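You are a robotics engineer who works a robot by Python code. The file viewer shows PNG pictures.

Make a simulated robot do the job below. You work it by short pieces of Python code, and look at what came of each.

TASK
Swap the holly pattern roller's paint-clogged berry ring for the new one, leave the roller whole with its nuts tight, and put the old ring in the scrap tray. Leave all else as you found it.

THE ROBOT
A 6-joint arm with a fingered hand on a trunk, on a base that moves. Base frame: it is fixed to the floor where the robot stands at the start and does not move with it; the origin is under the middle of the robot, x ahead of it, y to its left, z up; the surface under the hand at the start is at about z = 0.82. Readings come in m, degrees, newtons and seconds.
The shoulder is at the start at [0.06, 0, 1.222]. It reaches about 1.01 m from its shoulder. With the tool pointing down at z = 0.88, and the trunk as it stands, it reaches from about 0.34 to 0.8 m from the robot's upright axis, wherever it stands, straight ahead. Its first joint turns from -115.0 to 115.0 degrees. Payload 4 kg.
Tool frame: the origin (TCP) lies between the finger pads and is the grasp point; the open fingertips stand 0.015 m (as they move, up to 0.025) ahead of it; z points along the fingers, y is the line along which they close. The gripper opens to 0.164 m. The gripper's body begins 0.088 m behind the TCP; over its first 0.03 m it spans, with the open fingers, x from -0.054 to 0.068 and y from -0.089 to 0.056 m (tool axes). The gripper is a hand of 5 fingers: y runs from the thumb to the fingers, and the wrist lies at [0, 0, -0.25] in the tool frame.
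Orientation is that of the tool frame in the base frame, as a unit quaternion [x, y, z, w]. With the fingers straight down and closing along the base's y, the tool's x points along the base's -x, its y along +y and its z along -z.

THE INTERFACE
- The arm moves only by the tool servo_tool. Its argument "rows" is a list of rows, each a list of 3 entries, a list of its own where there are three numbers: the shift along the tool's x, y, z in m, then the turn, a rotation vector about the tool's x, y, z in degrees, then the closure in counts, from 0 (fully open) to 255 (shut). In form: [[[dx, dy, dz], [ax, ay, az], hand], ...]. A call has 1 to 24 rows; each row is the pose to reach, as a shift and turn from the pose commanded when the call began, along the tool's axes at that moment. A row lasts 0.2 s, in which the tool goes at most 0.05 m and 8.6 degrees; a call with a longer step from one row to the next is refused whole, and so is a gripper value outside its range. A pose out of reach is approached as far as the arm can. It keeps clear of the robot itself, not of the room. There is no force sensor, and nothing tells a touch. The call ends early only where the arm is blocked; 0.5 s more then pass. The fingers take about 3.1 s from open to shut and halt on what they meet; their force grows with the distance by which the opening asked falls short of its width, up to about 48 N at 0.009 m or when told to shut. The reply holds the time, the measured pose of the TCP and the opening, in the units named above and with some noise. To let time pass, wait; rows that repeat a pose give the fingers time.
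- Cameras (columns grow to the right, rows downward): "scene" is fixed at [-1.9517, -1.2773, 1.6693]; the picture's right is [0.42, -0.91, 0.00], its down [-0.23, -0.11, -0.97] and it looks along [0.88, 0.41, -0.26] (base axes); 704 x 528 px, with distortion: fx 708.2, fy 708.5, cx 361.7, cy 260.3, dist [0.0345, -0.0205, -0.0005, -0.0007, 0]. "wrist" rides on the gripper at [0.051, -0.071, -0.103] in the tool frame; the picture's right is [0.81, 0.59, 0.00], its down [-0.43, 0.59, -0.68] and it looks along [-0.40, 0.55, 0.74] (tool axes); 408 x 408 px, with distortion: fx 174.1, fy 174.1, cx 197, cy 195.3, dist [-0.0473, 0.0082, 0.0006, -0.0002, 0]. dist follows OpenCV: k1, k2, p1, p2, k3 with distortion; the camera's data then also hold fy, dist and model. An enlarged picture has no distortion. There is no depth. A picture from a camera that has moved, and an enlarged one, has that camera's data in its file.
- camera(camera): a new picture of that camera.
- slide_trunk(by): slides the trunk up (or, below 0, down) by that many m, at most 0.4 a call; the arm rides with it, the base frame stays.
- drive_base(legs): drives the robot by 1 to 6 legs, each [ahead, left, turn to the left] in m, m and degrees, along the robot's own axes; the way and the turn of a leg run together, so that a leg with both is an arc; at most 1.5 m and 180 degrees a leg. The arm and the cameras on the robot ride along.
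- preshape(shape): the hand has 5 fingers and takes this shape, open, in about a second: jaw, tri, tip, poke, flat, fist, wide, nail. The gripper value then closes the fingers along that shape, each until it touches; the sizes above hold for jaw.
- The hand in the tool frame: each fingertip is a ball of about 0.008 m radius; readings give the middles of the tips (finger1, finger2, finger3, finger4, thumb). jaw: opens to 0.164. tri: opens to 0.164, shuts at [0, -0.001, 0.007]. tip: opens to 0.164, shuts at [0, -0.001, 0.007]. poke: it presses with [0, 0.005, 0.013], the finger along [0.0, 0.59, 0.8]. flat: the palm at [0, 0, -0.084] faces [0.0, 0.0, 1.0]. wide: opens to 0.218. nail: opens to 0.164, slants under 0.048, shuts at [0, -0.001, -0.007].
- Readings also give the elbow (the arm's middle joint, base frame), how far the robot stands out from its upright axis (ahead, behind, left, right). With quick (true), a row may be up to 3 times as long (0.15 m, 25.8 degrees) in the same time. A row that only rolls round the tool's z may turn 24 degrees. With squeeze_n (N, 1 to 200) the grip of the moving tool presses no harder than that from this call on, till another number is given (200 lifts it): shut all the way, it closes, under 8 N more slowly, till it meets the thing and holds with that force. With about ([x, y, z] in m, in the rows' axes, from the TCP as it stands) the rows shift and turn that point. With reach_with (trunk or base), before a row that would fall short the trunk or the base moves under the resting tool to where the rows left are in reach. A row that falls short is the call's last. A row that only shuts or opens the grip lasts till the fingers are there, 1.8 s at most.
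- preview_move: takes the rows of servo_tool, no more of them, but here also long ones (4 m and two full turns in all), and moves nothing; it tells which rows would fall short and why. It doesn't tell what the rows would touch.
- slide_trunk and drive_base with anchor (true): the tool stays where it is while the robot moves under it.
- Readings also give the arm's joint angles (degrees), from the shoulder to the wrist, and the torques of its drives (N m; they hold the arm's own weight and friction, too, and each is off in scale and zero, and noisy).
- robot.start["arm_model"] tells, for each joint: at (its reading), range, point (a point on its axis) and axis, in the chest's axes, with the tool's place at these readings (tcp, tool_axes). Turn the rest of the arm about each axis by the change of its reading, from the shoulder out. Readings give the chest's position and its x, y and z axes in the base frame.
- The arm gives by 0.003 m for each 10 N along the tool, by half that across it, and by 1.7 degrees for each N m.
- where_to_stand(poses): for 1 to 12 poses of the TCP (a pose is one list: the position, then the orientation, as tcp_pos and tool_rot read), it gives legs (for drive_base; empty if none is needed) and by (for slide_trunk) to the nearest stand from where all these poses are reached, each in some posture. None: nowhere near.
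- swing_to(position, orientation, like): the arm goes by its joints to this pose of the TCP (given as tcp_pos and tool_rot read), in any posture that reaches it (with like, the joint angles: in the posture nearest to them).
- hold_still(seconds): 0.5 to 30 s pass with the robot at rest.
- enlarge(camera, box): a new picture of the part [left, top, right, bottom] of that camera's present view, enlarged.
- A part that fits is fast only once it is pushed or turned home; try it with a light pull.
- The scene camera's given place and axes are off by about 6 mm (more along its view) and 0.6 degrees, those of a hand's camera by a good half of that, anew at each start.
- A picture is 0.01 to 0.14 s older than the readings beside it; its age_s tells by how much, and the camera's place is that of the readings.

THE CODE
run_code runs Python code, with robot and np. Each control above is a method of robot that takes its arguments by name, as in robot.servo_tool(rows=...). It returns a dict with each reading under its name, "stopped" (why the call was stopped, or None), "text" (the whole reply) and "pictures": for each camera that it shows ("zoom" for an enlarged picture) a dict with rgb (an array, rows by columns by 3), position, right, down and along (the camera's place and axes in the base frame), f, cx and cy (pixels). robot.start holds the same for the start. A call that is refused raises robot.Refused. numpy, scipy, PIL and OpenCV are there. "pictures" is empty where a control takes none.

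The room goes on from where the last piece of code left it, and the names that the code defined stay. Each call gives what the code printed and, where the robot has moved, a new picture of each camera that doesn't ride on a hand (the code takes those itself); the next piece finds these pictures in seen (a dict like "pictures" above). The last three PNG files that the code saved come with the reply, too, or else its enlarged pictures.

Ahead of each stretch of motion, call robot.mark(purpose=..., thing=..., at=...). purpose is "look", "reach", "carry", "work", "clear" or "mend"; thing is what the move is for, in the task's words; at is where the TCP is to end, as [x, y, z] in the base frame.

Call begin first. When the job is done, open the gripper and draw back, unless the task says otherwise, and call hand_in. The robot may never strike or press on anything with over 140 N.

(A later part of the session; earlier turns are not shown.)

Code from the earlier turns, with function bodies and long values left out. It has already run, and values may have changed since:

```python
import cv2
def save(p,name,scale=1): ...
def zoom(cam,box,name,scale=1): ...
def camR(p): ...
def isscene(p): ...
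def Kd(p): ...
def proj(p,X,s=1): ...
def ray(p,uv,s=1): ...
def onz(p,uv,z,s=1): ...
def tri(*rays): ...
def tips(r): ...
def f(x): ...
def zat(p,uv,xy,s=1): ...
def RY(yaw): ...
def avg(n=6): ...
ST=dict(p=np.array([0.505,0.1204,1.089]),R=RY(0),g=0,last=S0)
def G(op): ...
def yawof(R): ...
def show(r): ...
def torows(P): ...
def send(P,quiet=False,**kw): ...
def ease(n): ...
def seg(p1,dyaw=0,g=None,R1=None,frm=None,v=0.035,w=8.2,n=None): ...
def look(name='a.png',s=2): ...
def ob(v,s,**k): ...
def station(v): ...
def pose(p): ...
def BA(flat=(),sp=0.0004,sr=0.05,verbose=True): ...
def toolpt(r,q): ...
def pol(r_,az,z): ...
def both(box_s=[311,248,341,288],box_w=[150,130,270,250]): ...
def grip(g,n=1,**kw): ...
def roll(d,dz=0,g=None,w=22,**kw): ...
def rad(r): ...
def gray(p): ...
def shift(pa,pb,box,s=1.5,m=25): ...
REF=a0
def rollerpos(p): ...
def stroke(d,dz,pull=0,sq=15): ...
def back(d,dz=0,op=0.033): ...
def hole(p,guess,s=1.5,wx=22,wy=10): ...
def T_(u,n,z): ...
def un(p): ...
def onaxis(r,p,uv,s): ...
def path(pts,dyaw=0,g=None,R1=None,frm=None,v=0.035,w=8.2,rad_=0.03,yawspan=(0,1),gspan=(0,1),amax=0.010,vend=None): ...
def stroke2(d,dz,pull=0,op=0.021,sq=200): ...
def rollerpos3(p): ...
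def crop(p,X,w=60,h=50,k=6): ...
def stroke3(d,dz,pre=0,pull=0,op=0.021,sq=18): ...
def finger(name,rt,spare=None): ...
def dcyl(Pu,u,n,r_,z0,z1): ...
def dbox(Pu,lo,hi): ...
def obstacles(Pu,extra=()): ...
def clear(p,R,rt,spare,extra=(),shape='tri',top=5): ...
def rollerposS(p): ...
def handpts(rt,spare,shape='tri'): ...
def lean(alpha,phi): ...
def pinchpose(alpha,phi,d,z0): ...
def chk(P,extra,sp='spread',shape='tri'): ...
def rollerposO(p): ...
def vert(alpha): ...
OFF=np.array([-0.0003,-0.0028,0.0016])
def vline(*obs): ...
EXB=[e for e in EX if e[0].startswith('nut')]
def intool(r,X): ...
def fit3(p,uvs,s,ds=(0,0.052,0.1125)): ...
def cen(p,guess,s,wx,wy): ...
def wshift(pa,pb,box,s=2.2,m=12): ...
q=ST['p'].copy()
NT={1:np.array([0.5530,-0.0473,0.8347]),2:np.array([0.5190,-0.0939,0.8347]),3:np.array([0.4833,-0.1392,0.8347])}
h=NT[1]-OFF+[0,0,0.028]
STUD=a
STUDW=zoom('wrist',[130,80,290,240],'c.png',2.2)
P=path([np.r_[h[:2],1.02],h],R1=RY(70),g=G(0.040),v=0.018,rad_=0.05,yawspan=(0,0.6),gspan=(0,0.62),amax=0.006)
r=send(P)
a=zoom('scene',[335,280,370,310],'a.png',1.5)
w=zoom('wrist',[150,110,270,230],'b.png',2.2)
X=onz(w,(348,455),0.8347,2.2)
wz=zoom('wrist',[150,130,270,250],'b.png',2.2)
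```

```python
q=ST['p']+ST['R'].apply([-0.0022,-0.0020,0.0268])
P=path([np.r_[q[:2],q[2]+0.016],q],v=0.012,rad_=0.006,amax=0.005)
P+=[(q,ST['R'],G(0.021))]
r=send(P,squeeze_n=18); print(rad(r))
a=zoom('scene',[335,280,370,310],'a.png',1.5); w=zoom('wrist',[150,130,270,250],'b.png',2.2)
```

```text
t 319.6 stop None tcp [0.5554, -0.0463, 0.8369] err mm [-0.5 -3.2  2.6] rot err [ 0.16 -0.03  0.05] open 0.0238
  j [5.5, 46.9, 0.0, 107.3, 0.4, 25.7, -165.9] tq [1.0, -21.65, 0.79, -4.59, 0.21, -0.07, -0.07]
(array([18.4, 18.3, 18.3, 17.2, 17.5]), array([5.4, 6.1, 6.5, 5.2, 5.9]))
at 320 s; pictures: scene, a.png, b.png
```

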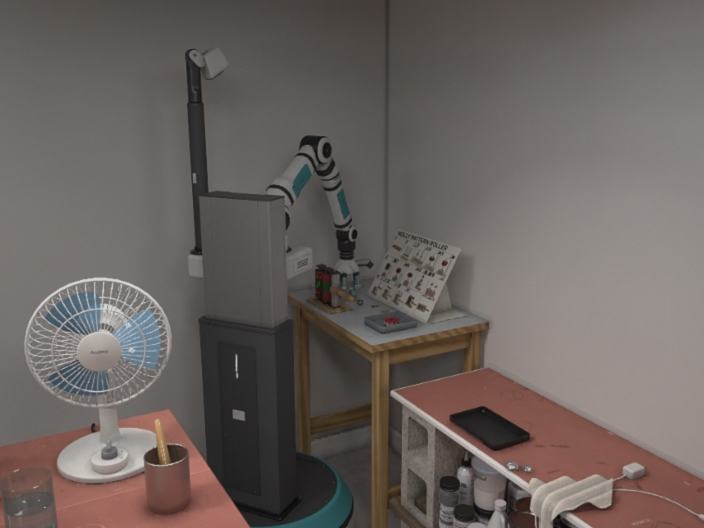

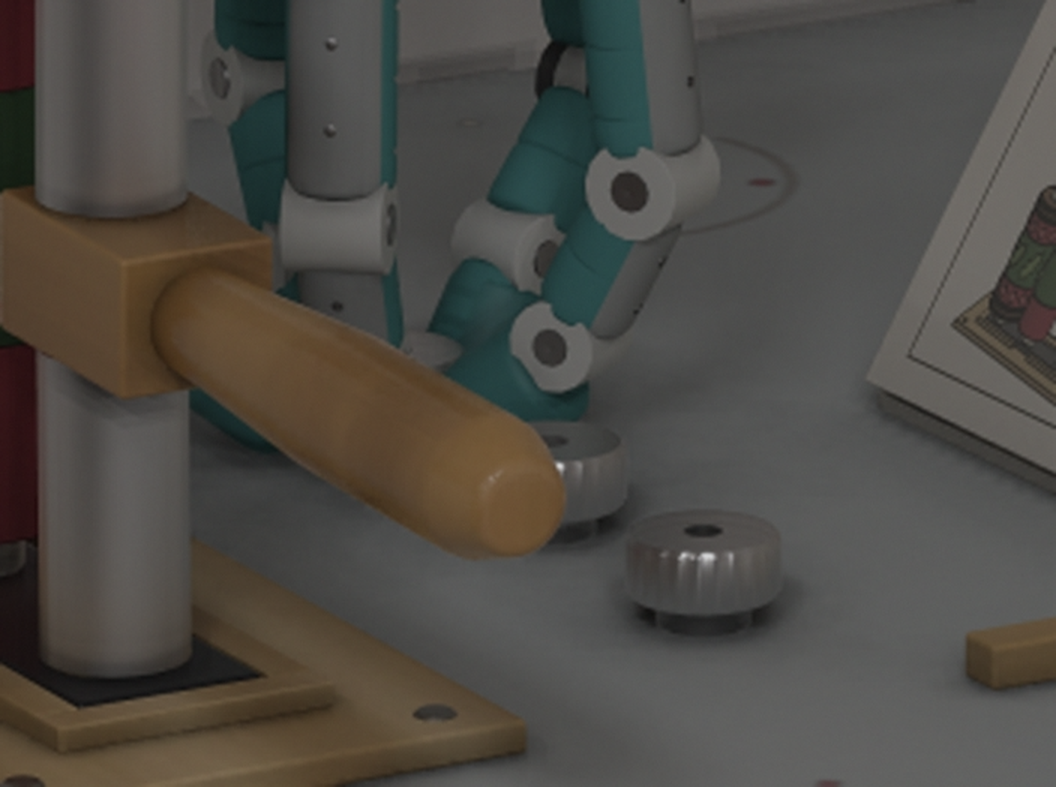

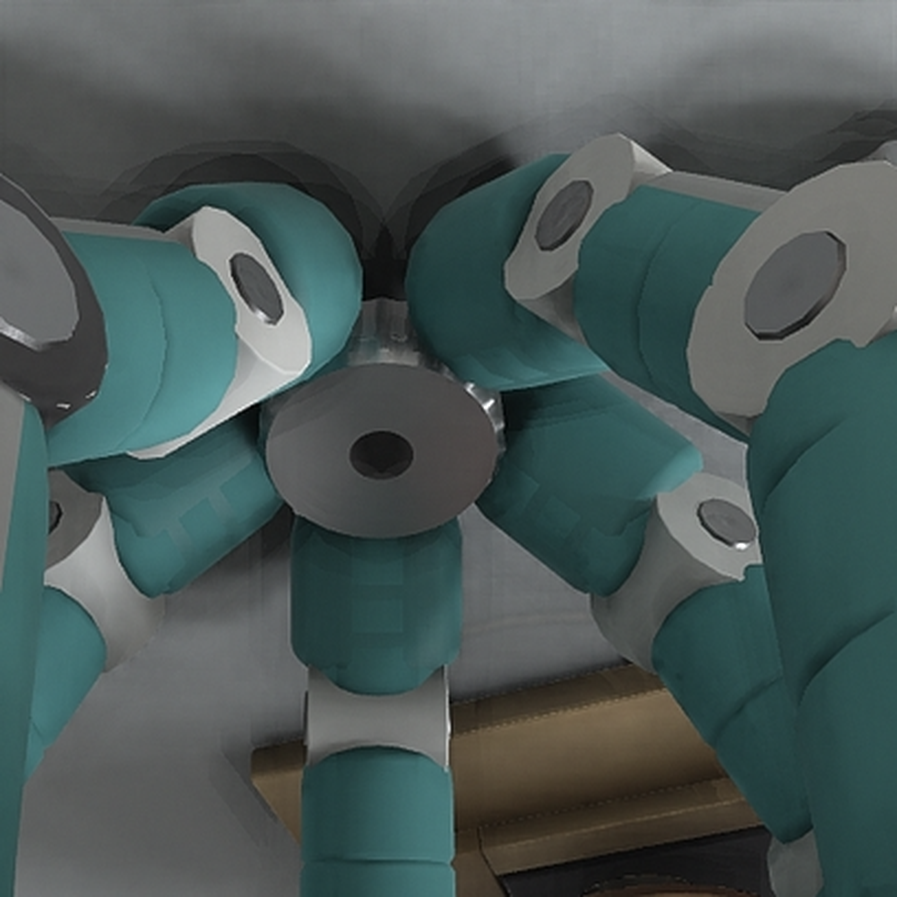

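```python
SX={1:np.array([0.4578,0.0165]),2:np.array([0.4274,-0.0259]),3:np.array([0.3924,-0.0748])}
def carry(k,yaw,zh=0.9975,dxy=(0,0)):
    q=ST['p'].copy(); e=np.r_[SX[k]-OFF[:2]+dxy,zh]
    robot.mark(purpose='carry',thing='thumb nut',at=[float(SX[k][0]),float(SX[k][1]),0.990])
    mid=np.r_[q[:2]+(e[:2]-q[:2])*0.15,1.025]
    P=path([q+[0,0,0.06],mid,np.r_[e[:2],1.025],e],R1=RY(yaw),v=0.035,rad_=0.04,amax=0.008,yawspan=(0.15,0.85),vend=(0.012,0.007))
    print(len(P),chk(P[3:-5],[],shape='jaw')[:2])
    r=send(P); print(rad(r)); return r
r=carry(1,80)
a,w=both()
```

```text
14 [((38.9, 'f3', 'stud'), 5), ((49.8, 'f3', 'rod'), 1)]
t 322.8 stop None tcp [0.4591, 0.0173, 0.9998] err mm [ 1.  -2.   2.3] rot err [ 0.16 -0.01 -0.39] open 0.0247
  j [-2.2, 14.7, 0.0, 129.1, 0.3, 36.2, -167.7] tq [0.85, -14.35, 0.93, -5.75, 0.22, -0.12, -0.1]
(array([18.6, 18.3, 18.6, 17.2, 17.5]), array([4.6, 6.1, 5.6, 5.2, 5.9]))
at 323 s; pictures: scene, a.png, b.png
```

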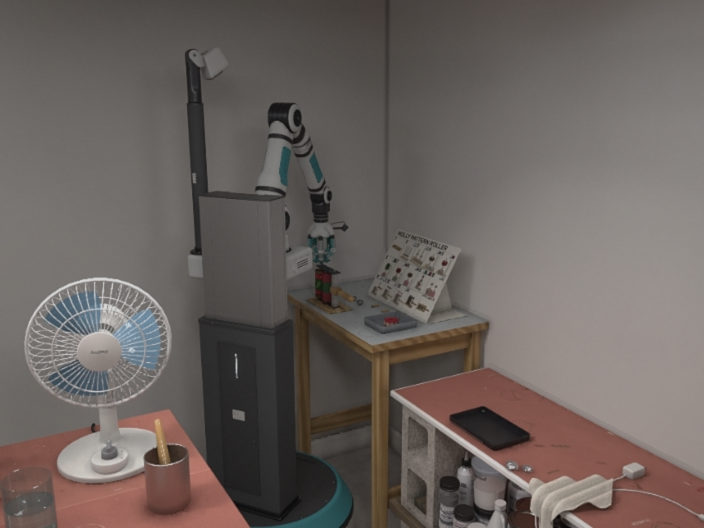

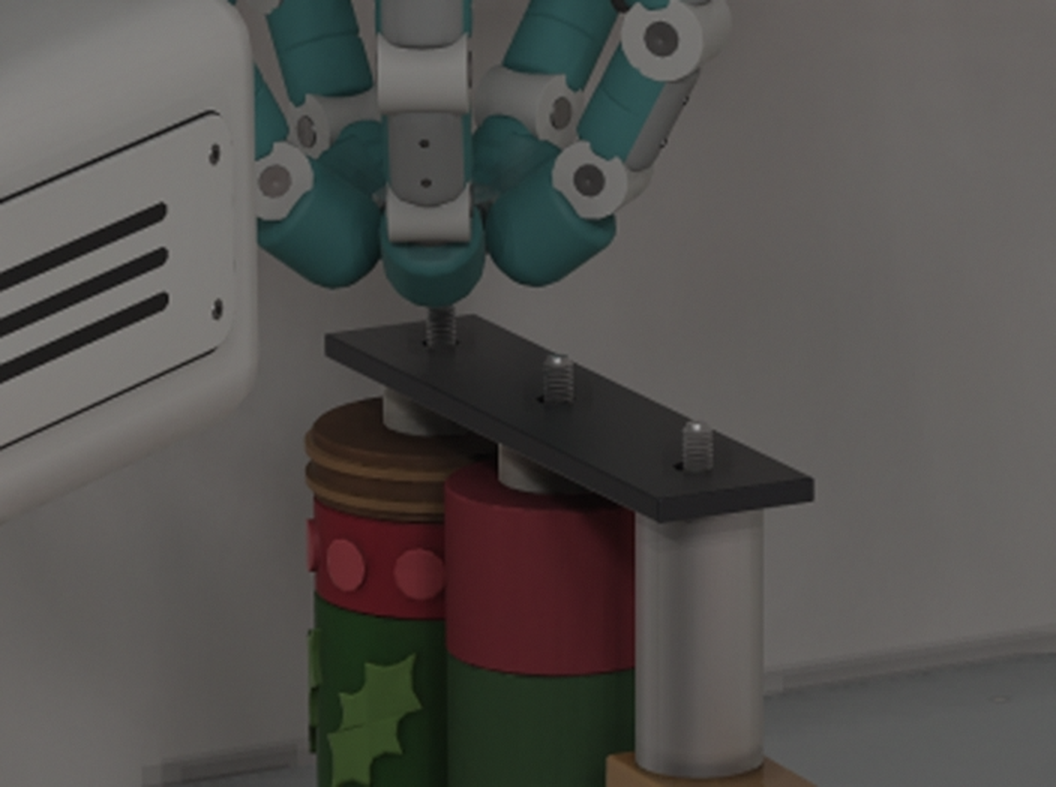

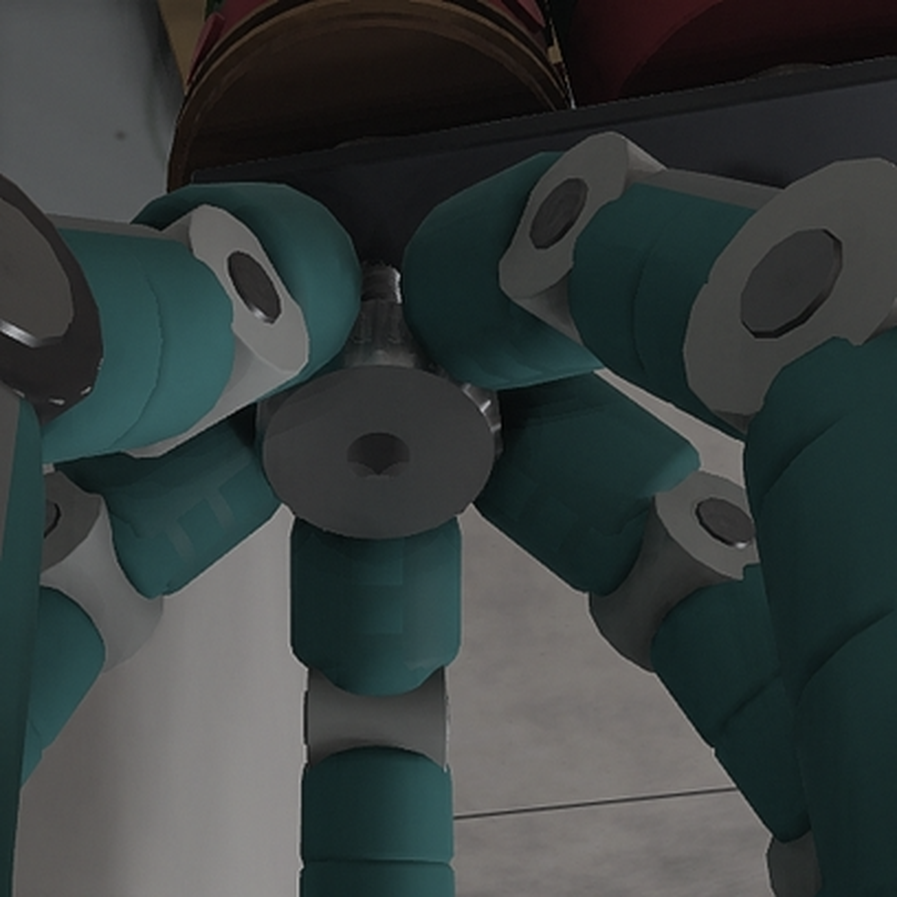

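```python
z=zoom('scene',[316,254,332,270],'a.png',1.5)
stud=vline((w,(381,280),2.2),(a,(441,330),1.5)); print('stud',stud)
for xs in (433,435,437):
    X,e=tri(ray(w,(378,455),2.2),ray(a,(xs,195),1.5)); nut=vline((w,(378,455),2.2),(a,(xs,195),1.5)); print(xs,'nut',nut,'d',np.round((stud-nut)*1000,2),X,intool(r,X))
print(proj(a,r['tcp_pos'],1.5), proj(a,np.r_[SX[1],0.9767],1.5))
print(onz(w,(381,275),0.9675,2.2))
```

```text
stud [0.456  0.0159]
433 nut [0.4559 0.0173] d [ 0.05 -1.37] [0.4565 0.0171 0.9986] [0.7 2.5 1.1]
435 nut [0.4562 0.017 ] d [-0.25 -1.07] [0.4567 0.0168 0.9987] [0.9 2.3 1.1]
437 nut [0.4565 0.0167] d [-0.55 -0.78] [0.4568 0.0166 0.9988] [1.1 2.1 1. ]
[[440.3786 188.5266]] [[442.4083 301.747 ]]
[0.4577 0.0143 0.9675]
at 323 s; pictures: a.png
```

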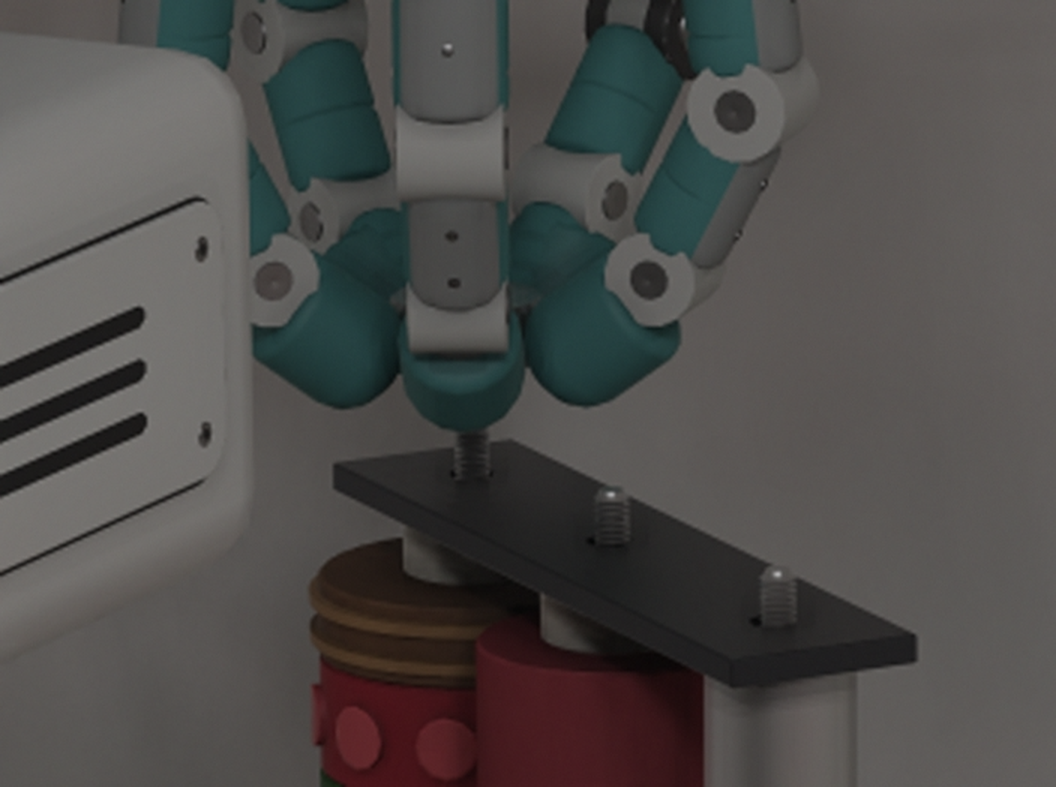

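```python
q=ST['p']+[-0.0002,-0.0012,0]
P=[(q+[0,0,-dz],ST['R'],ST['g']) for dz in (0.0005,0.002,0.004,0.006,0.008,0.0095,0.0105)]
r=send(P); print(rad(r))
a,w=both(); print(rollerpos(a))
```

```text
t 324.7 stop None tcp [0.4588, 0.0165, 0.9883] err mm [ 0.9 -1.6  1.3] rot err [ 0.16 -0.01 -0.23] open 0.0247
  j [-2.1, 16.1, 0.0, 129.3, 0.3, 34.5, -167.9] tq [1.05, -15.21, 0.89, -5.73, 0.13, 0.1, -0.13]
(array([18.6, 18.3, 18.6, 17.2, 17.5]), array([4.6, 6.1, 5.6, 5.2, 5.9]))
{'pat': array([-0.49, -0.07,  0.98]), 'bar': array([-0.88,  0.12,  0.97])}
at 325 s; pictures: scene, a.png, b.png
```

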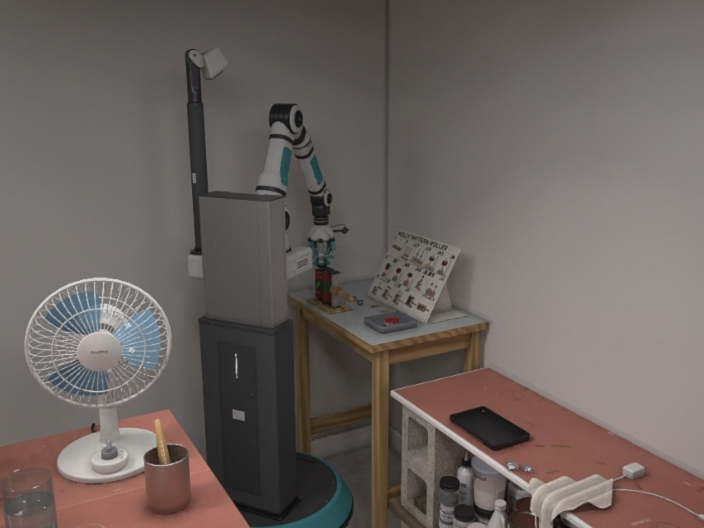

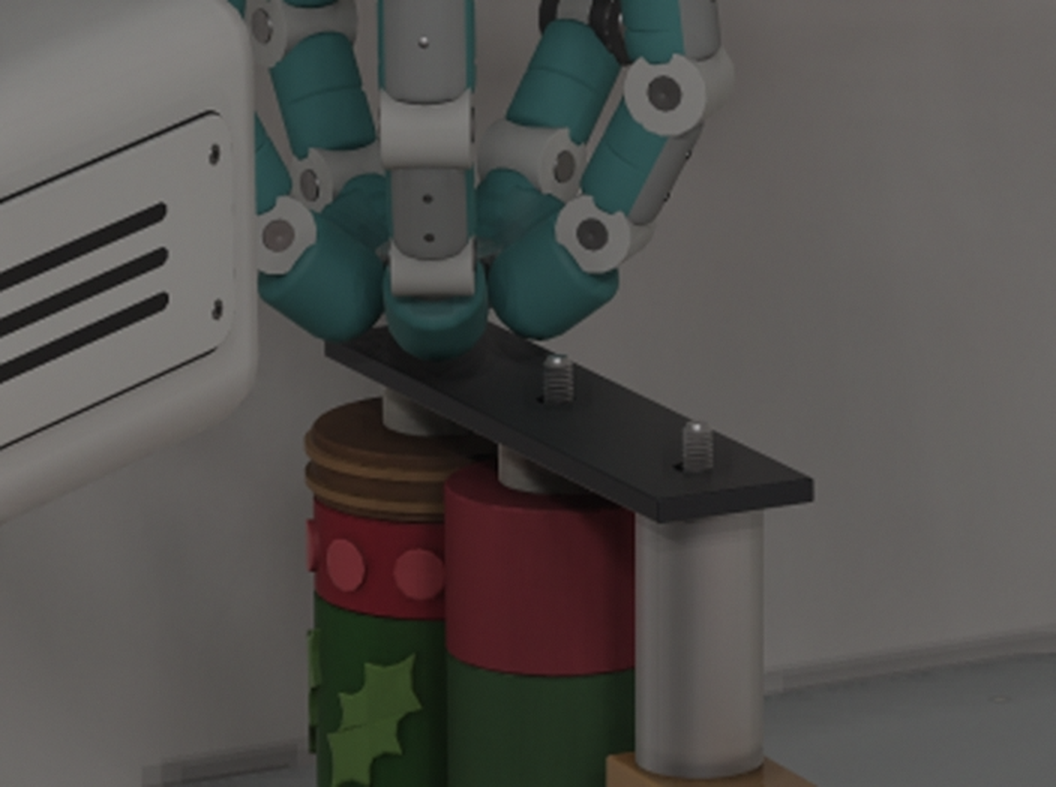

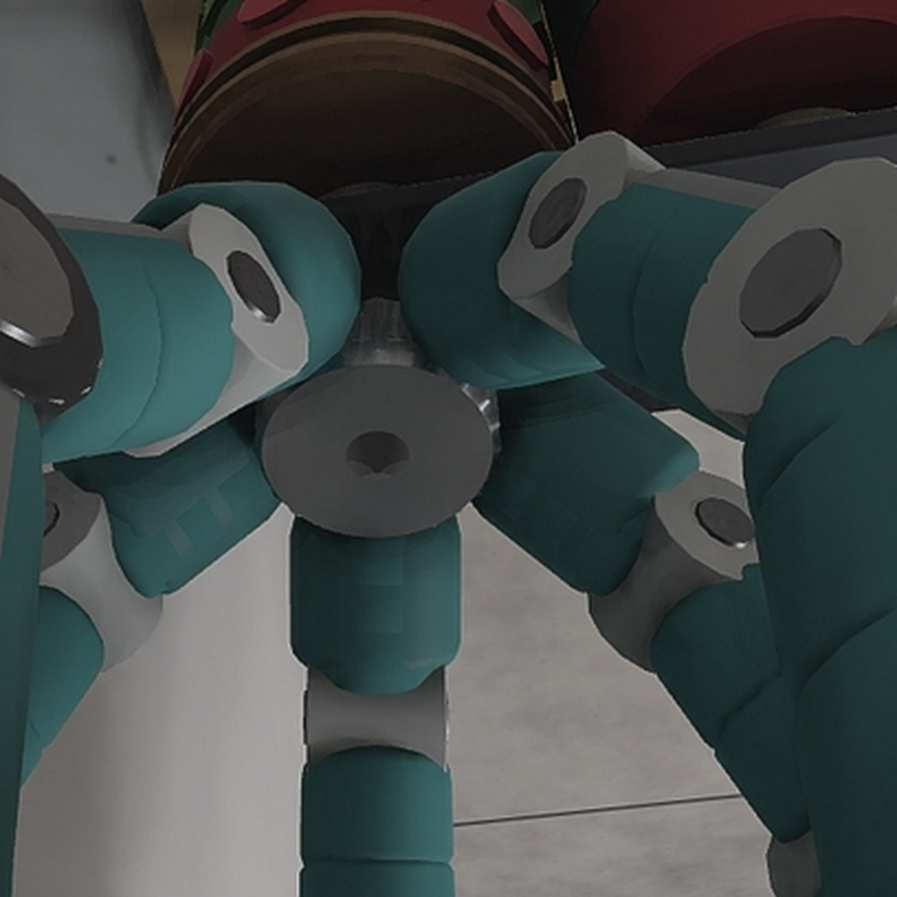

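```python
robot.mark(purpose='work',thing='thumb nut',at=[0.4578,0.0165,0.9858])
r=roll(-335,dz=-0.0013); print(rad(r))
a,w=both(); print(rollerpos(a))
```

```text
t 328.8 stop None tcp [0.4576, 0.0157, 0.9873] err mm [-0.3 -2.4  1.6] rot err [-0.02  0.16 -0.05] open 0.0253
  j [-2.2, 16.4, 0.0, 129.2, 0.1, 34.5, 167.2] tq [0.17, -14.12, 0.82, -5.88, 0.29, 0.09, -0.09]
(array([18.6, 16.7, 18.1, 17.2, 18.6]), array([4.6, 6.3, 4.8, 5.2, 4.8]))
{'pat': array([-0.52, -0.21,  0.98]), 'bar': array([-1.1 ,  0.02,  0.97])}
at 329 s; pictures: scene, a.png, b.png
```

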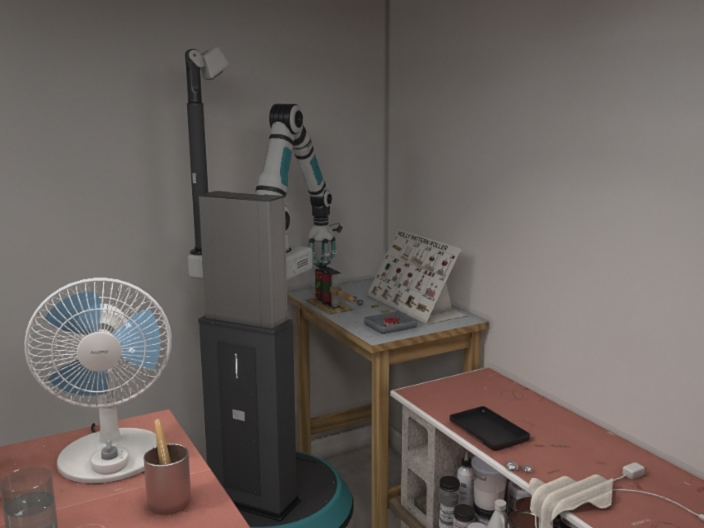

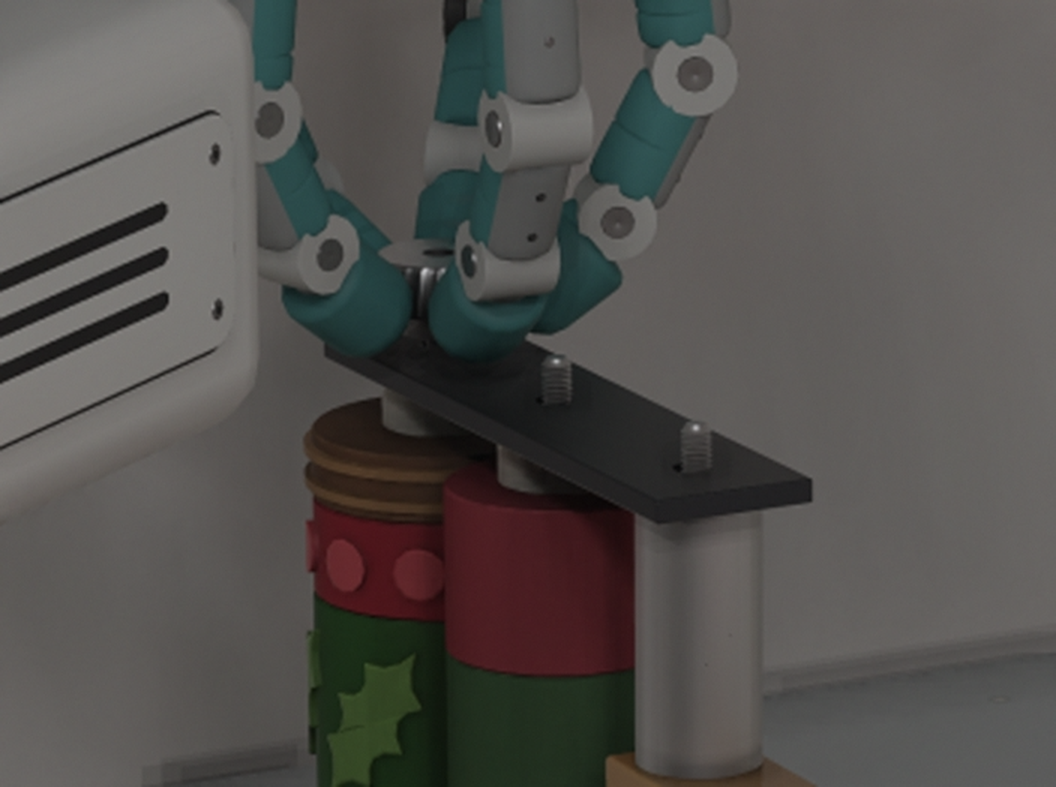

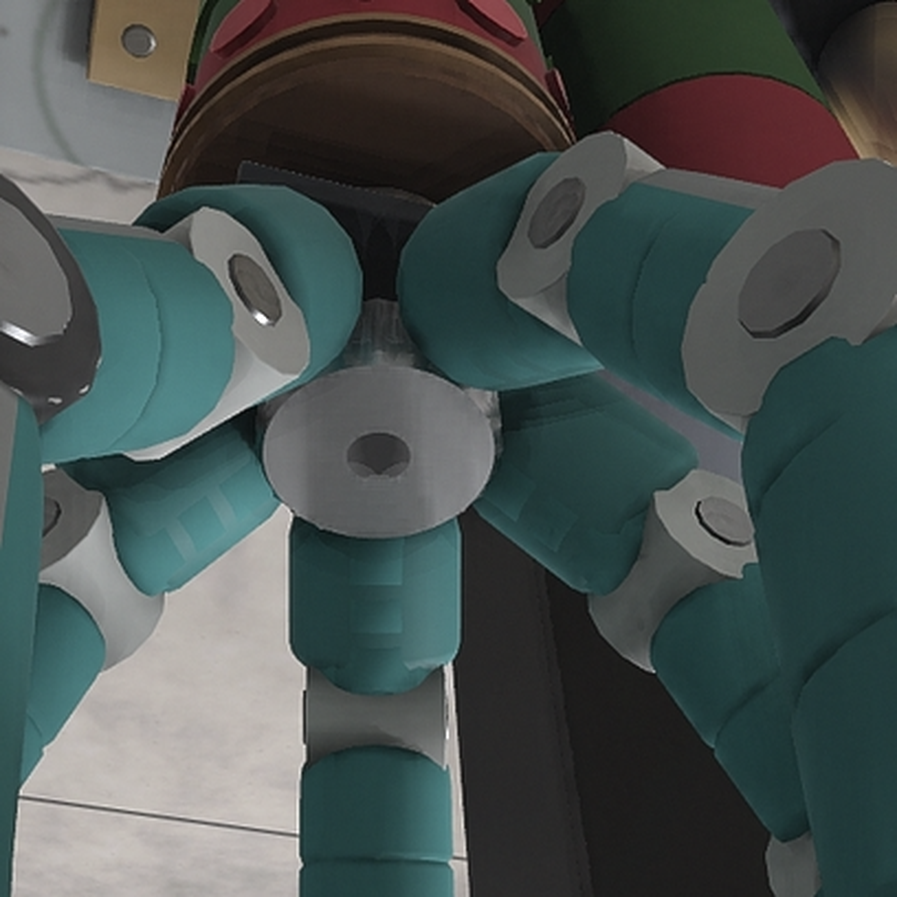

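```python
r=back(335,op=0.036)
a1=zoom('scene',[311,248,341,288],'c.png',1.5); w1=zoom('wrist',[150,130,270,250],'d.png',2.2)
r=stroke3(-335,-0.00093)
a,w=both(); print(rollerpos(a),hole(a,(440,257)))
```

```text
t 333.8 stop None tcp [0.4575, 0.0157, 0.9874] err mm [-0.4 -2.4  1.7] rot err [-0.13  0.34  0.34] open 0.0355
  j [-2.3, 16.4, 0.0, 129.2, -0.2, 34.7, -167.9] tq [0.59, -14.09, 0.66, -5.78, 0.16, 0.0, -0.07]
(array([25.8, 26.3, 25.4, 26.2, 25.5]), array([8.1, 5.3, 5.6, 7.4, 6.8]))
t 339.2 stop None tcp [0.4574, 0.0156, 0.986] err mm [-0.5 -2.5  1.2] rot err [ 0.   -0.    0.21] open 0.0254
  j [-2.2, 16.4, 0.0, 129.4, 0.0, 34.3, 167.2] tq [0.37, -17.66, 0.75, -7.34, 0.41, -0.09, -0.12]
(array([17.4, 16.9, 17.3, 18.1, 17.8]), array([4.8, 5. , 5.4, 5.5, 5.1]))
{'pat': array([-0.55,  0.02,  0.99]), 'bar': array([-1.04,  0.04,  0.97])} [441.7 255.8]
at 339 s; pictures: scene, d.png, a.png, b.png
```

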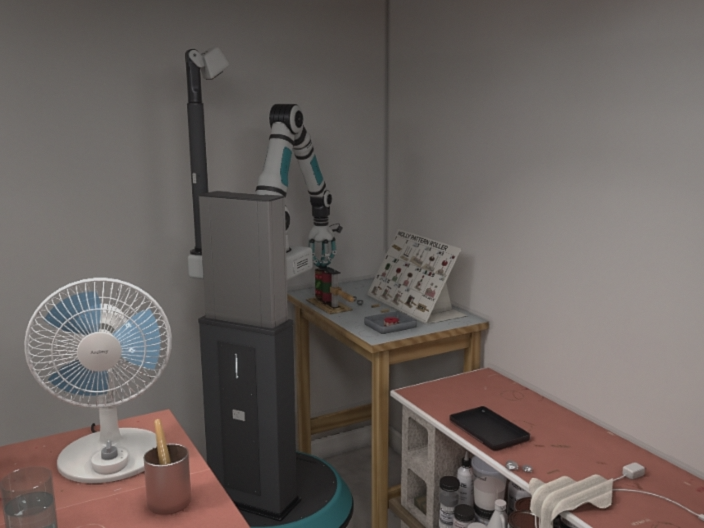

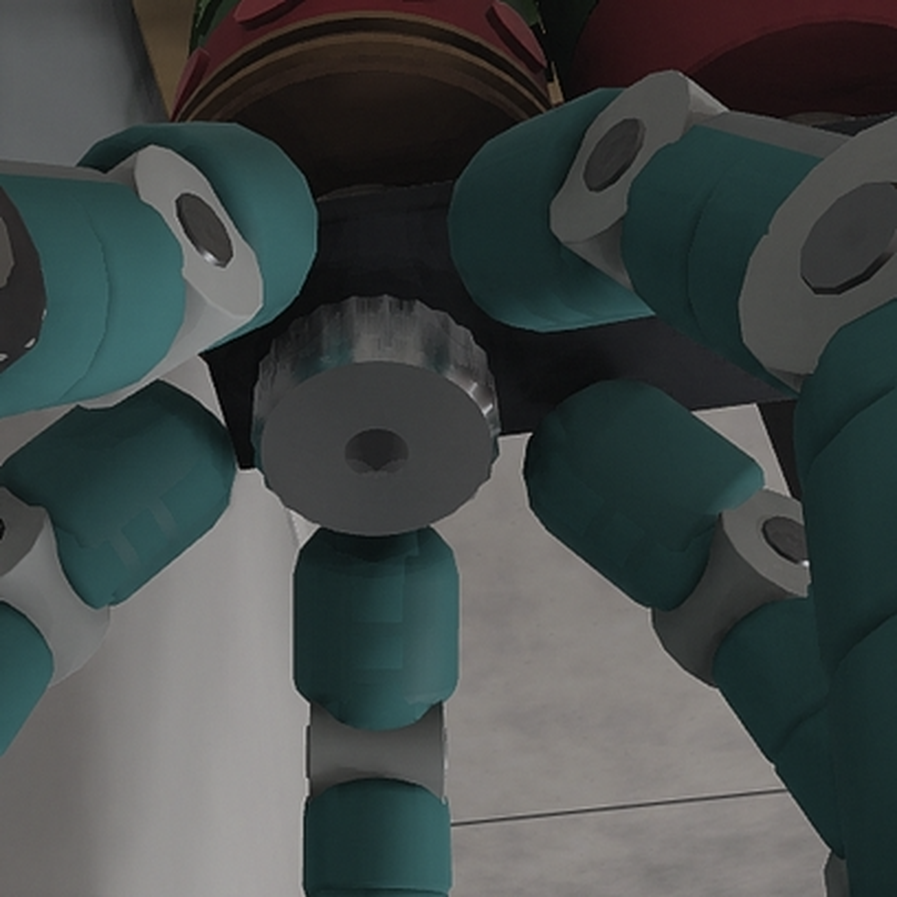

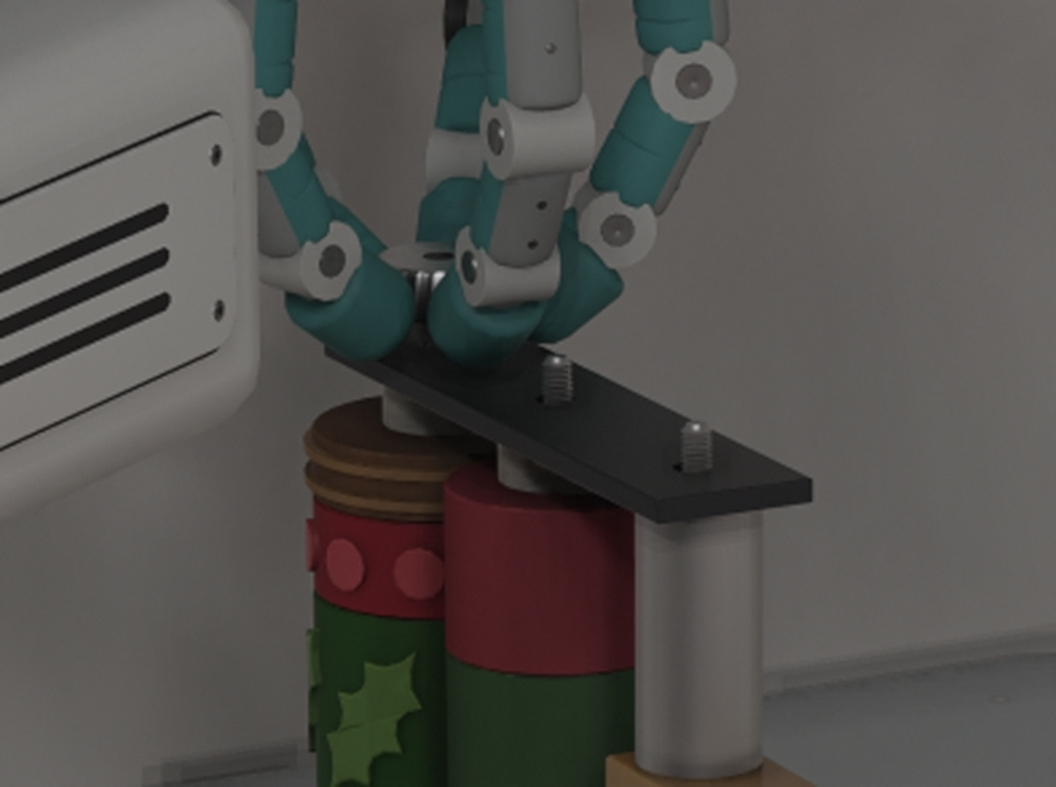

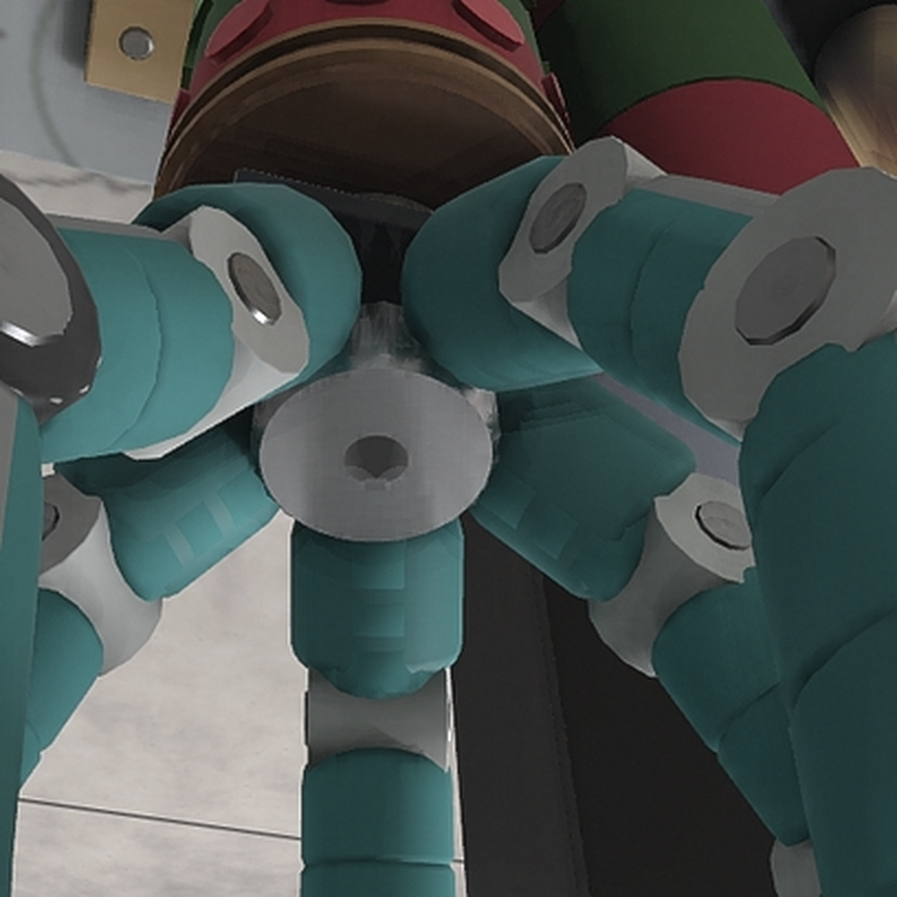

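```python
print('ref',hole(REF,(442,267),wx=16),hole(REF,(560,322),wx=16),hole(REF,(698,388),wx=16))
for i in range(2):
    r=back(335,op=0.036)
    r=stroke3(-335,-0.00085)
    a,w=both(); print(rollerpos(a),hole(a,(440,260+4*i),wx=16))
```

```text
ref [443.2 266.7] [558.7 321.9] [698.  388.1]
t 344.8 stop None tcp [0.459, 0.0147, 0.9863] err mm [ 1.1 -3.4  1.5] rot err [-0.07  0.09 -0.14] open 0.0361
  j [-2.1, 16.5, 0.0, 129.2, -0.1, 34.4, -167.7] tq [1.26, -13.91, 0.87, -5.99, 0.26, -0.1, -0.16]
(array([25.2, 25.9, 25.6, 27. , 25. ]), array([6.4, 6.9, 6.9, 5.3, 6.6]))
t 350.3 stop None tcp [0.4579, 0.0162, 0.9851] err mm [-0.  -1.9  1.2] rot err [-0.13  0.39  0.11] open 0.028
  j [-2.2, 16.6, 0.0, 129.2, -0.1, 34.4, 167.2] tq [-0.04, -16.74, 0.87, -6.95, 0.43, -0.27, -0.05]
(array([17.8, 16.9, 18.6, 19.4, 18.1]), array([4.6, 4.4, 5. , 5.2, 5.2]))
{'pat': array([-0.81, -0.28,  0.98]), 'bar': array([-1.59,  0.06,  0.98])} [438.4 261.4]
t 355.9 stop None tcp [0.4572, 0.0163, 0.9853] err mm [-0.7 -1.8  1.4] rot err [0.2  0.47 0.18] open 0.0371
  j [-2.1, 16.7, 0.0, 129.1, 0.2, 34.5, -168.1] tq [0.72, -13.9, 0.84, -5.47, 0.21, -0.16, -0.02]
(array([26. , 25.3, 25.2, 25.6, 26.1]), array([6.9, 5.9, 5.7, 6.6, 5.6]))
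t 360.8 stop None tcp [0.4586, 0.0165, 0.9823] err mm [ 0.7 -1.6 -0.8] rot err [ 0.16  0.02 -0.3 ] open 0.026
  j [-2.0, 16.7, 0.0, 129.4, 0.3, 33.8, 167.1] tq [2.11, -15.46, 0.76, -5.49, -0.11, 0.39, -0.09]
(array([16. , 16. , 16.2, 15.9, 16.1]), array([5.5, 4.6, 4.1, 4.8, 4.5]))
{'pat': array([-0.25,  0.03,  0.98]), 'bar': array([-0.65, -0.06,  0.98])} [445.2 264.9]
at 361 s; pictures: scene, a.png, b.png
```

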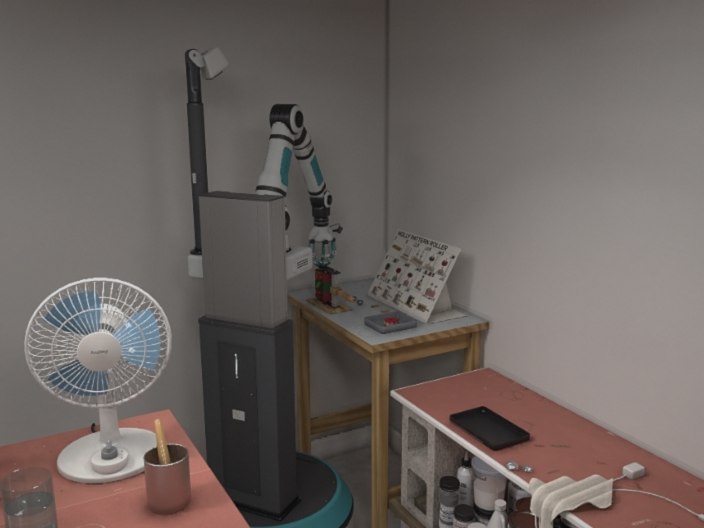

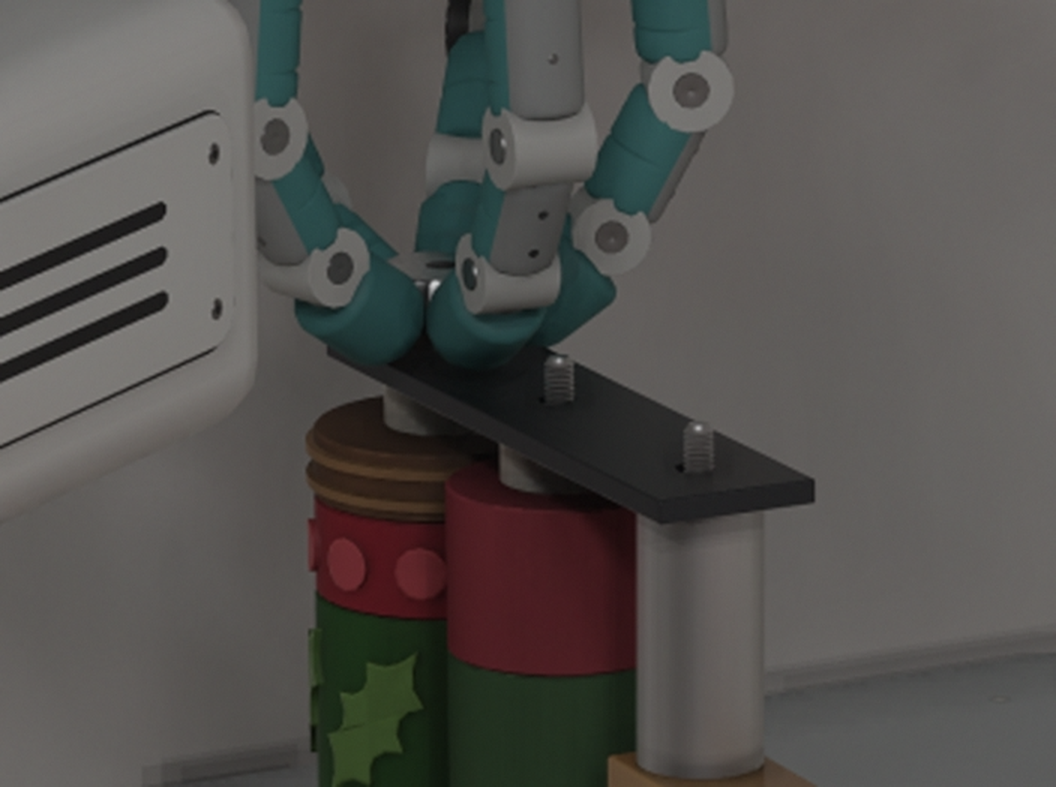

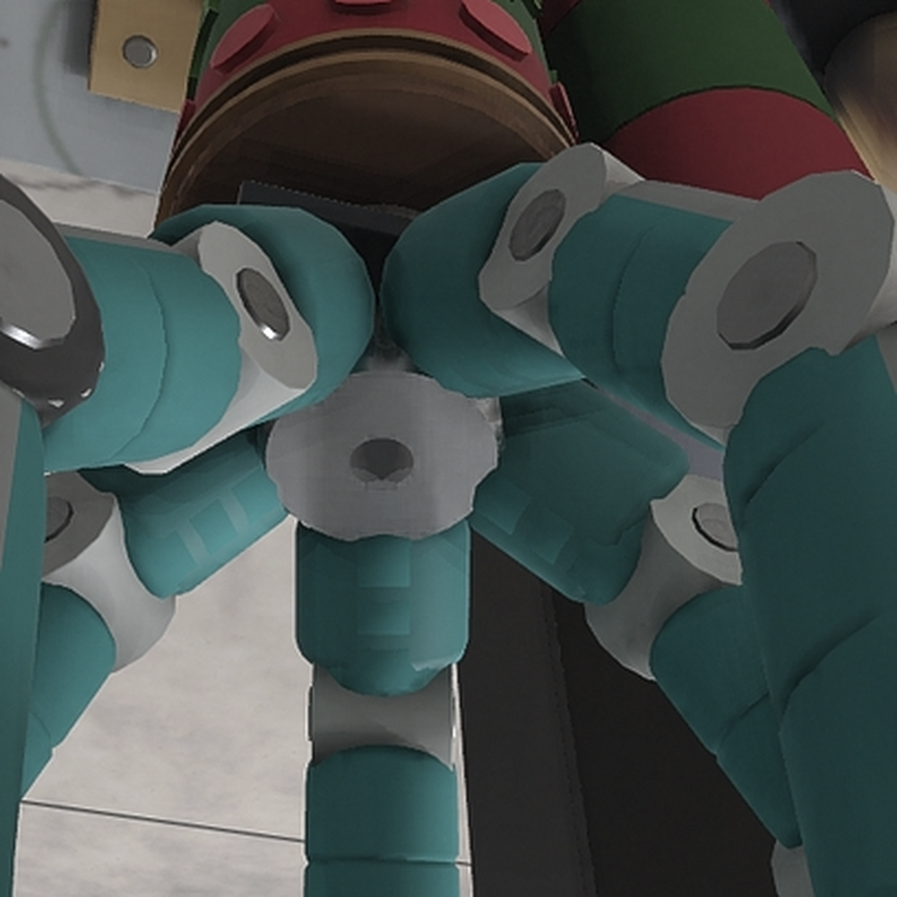

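```python
r=back(250,dz=0.0003,op=0.036)
a=zoom('scene',[311,248,341,288],'a.png',1.5); w=zoom('wrist',[167,152,235,220],'b.png',2.2); print(rollerpos(a),hole(a,(440,264),wx=16)); K0=w
g_=gray(w); 
from PIL import Image
x=np.clip((g_-np.percentile(g_[180:300,120:280],2))/(np.percentile(g_[180:300,120:280],98)-np.percentile(g_[180:300,120:280],2)),0,1)
Image.fromarray((cv2.resize(x,None,fx=2.2,fy=2.2,interpolation=cv2.INTER_CUBIC).clip(0,1)*255).astype(np.uint8)).save('c.png')
```

```text
t 365.2 stop None tcp [0.4566, 0.0164, 0.9844] err mm [-1.3 -1.7  1. ] rot err [-0.22  0.24  0.3 ] open 0.0359
  j [-2.1, 16.7, 0.0, 129.3, -0.1, 34.1, -83.1] tq [1.04, -13.38, 0.88, -5.23, 0.08, -0.09, -0.08]
(array([25.2, 26.4, 25.9, 24.7, 25. ]), array([6.3, 5.1, 7.4, 5.7, 5.6]))
{'pat': array([-0.25, -0.01,  0.98]), 'bar': array([-0.64, -0.07,  0.98])} [443.6 266.9]
at 365 s; pictures: scene, a.png, b.png, c.png
```

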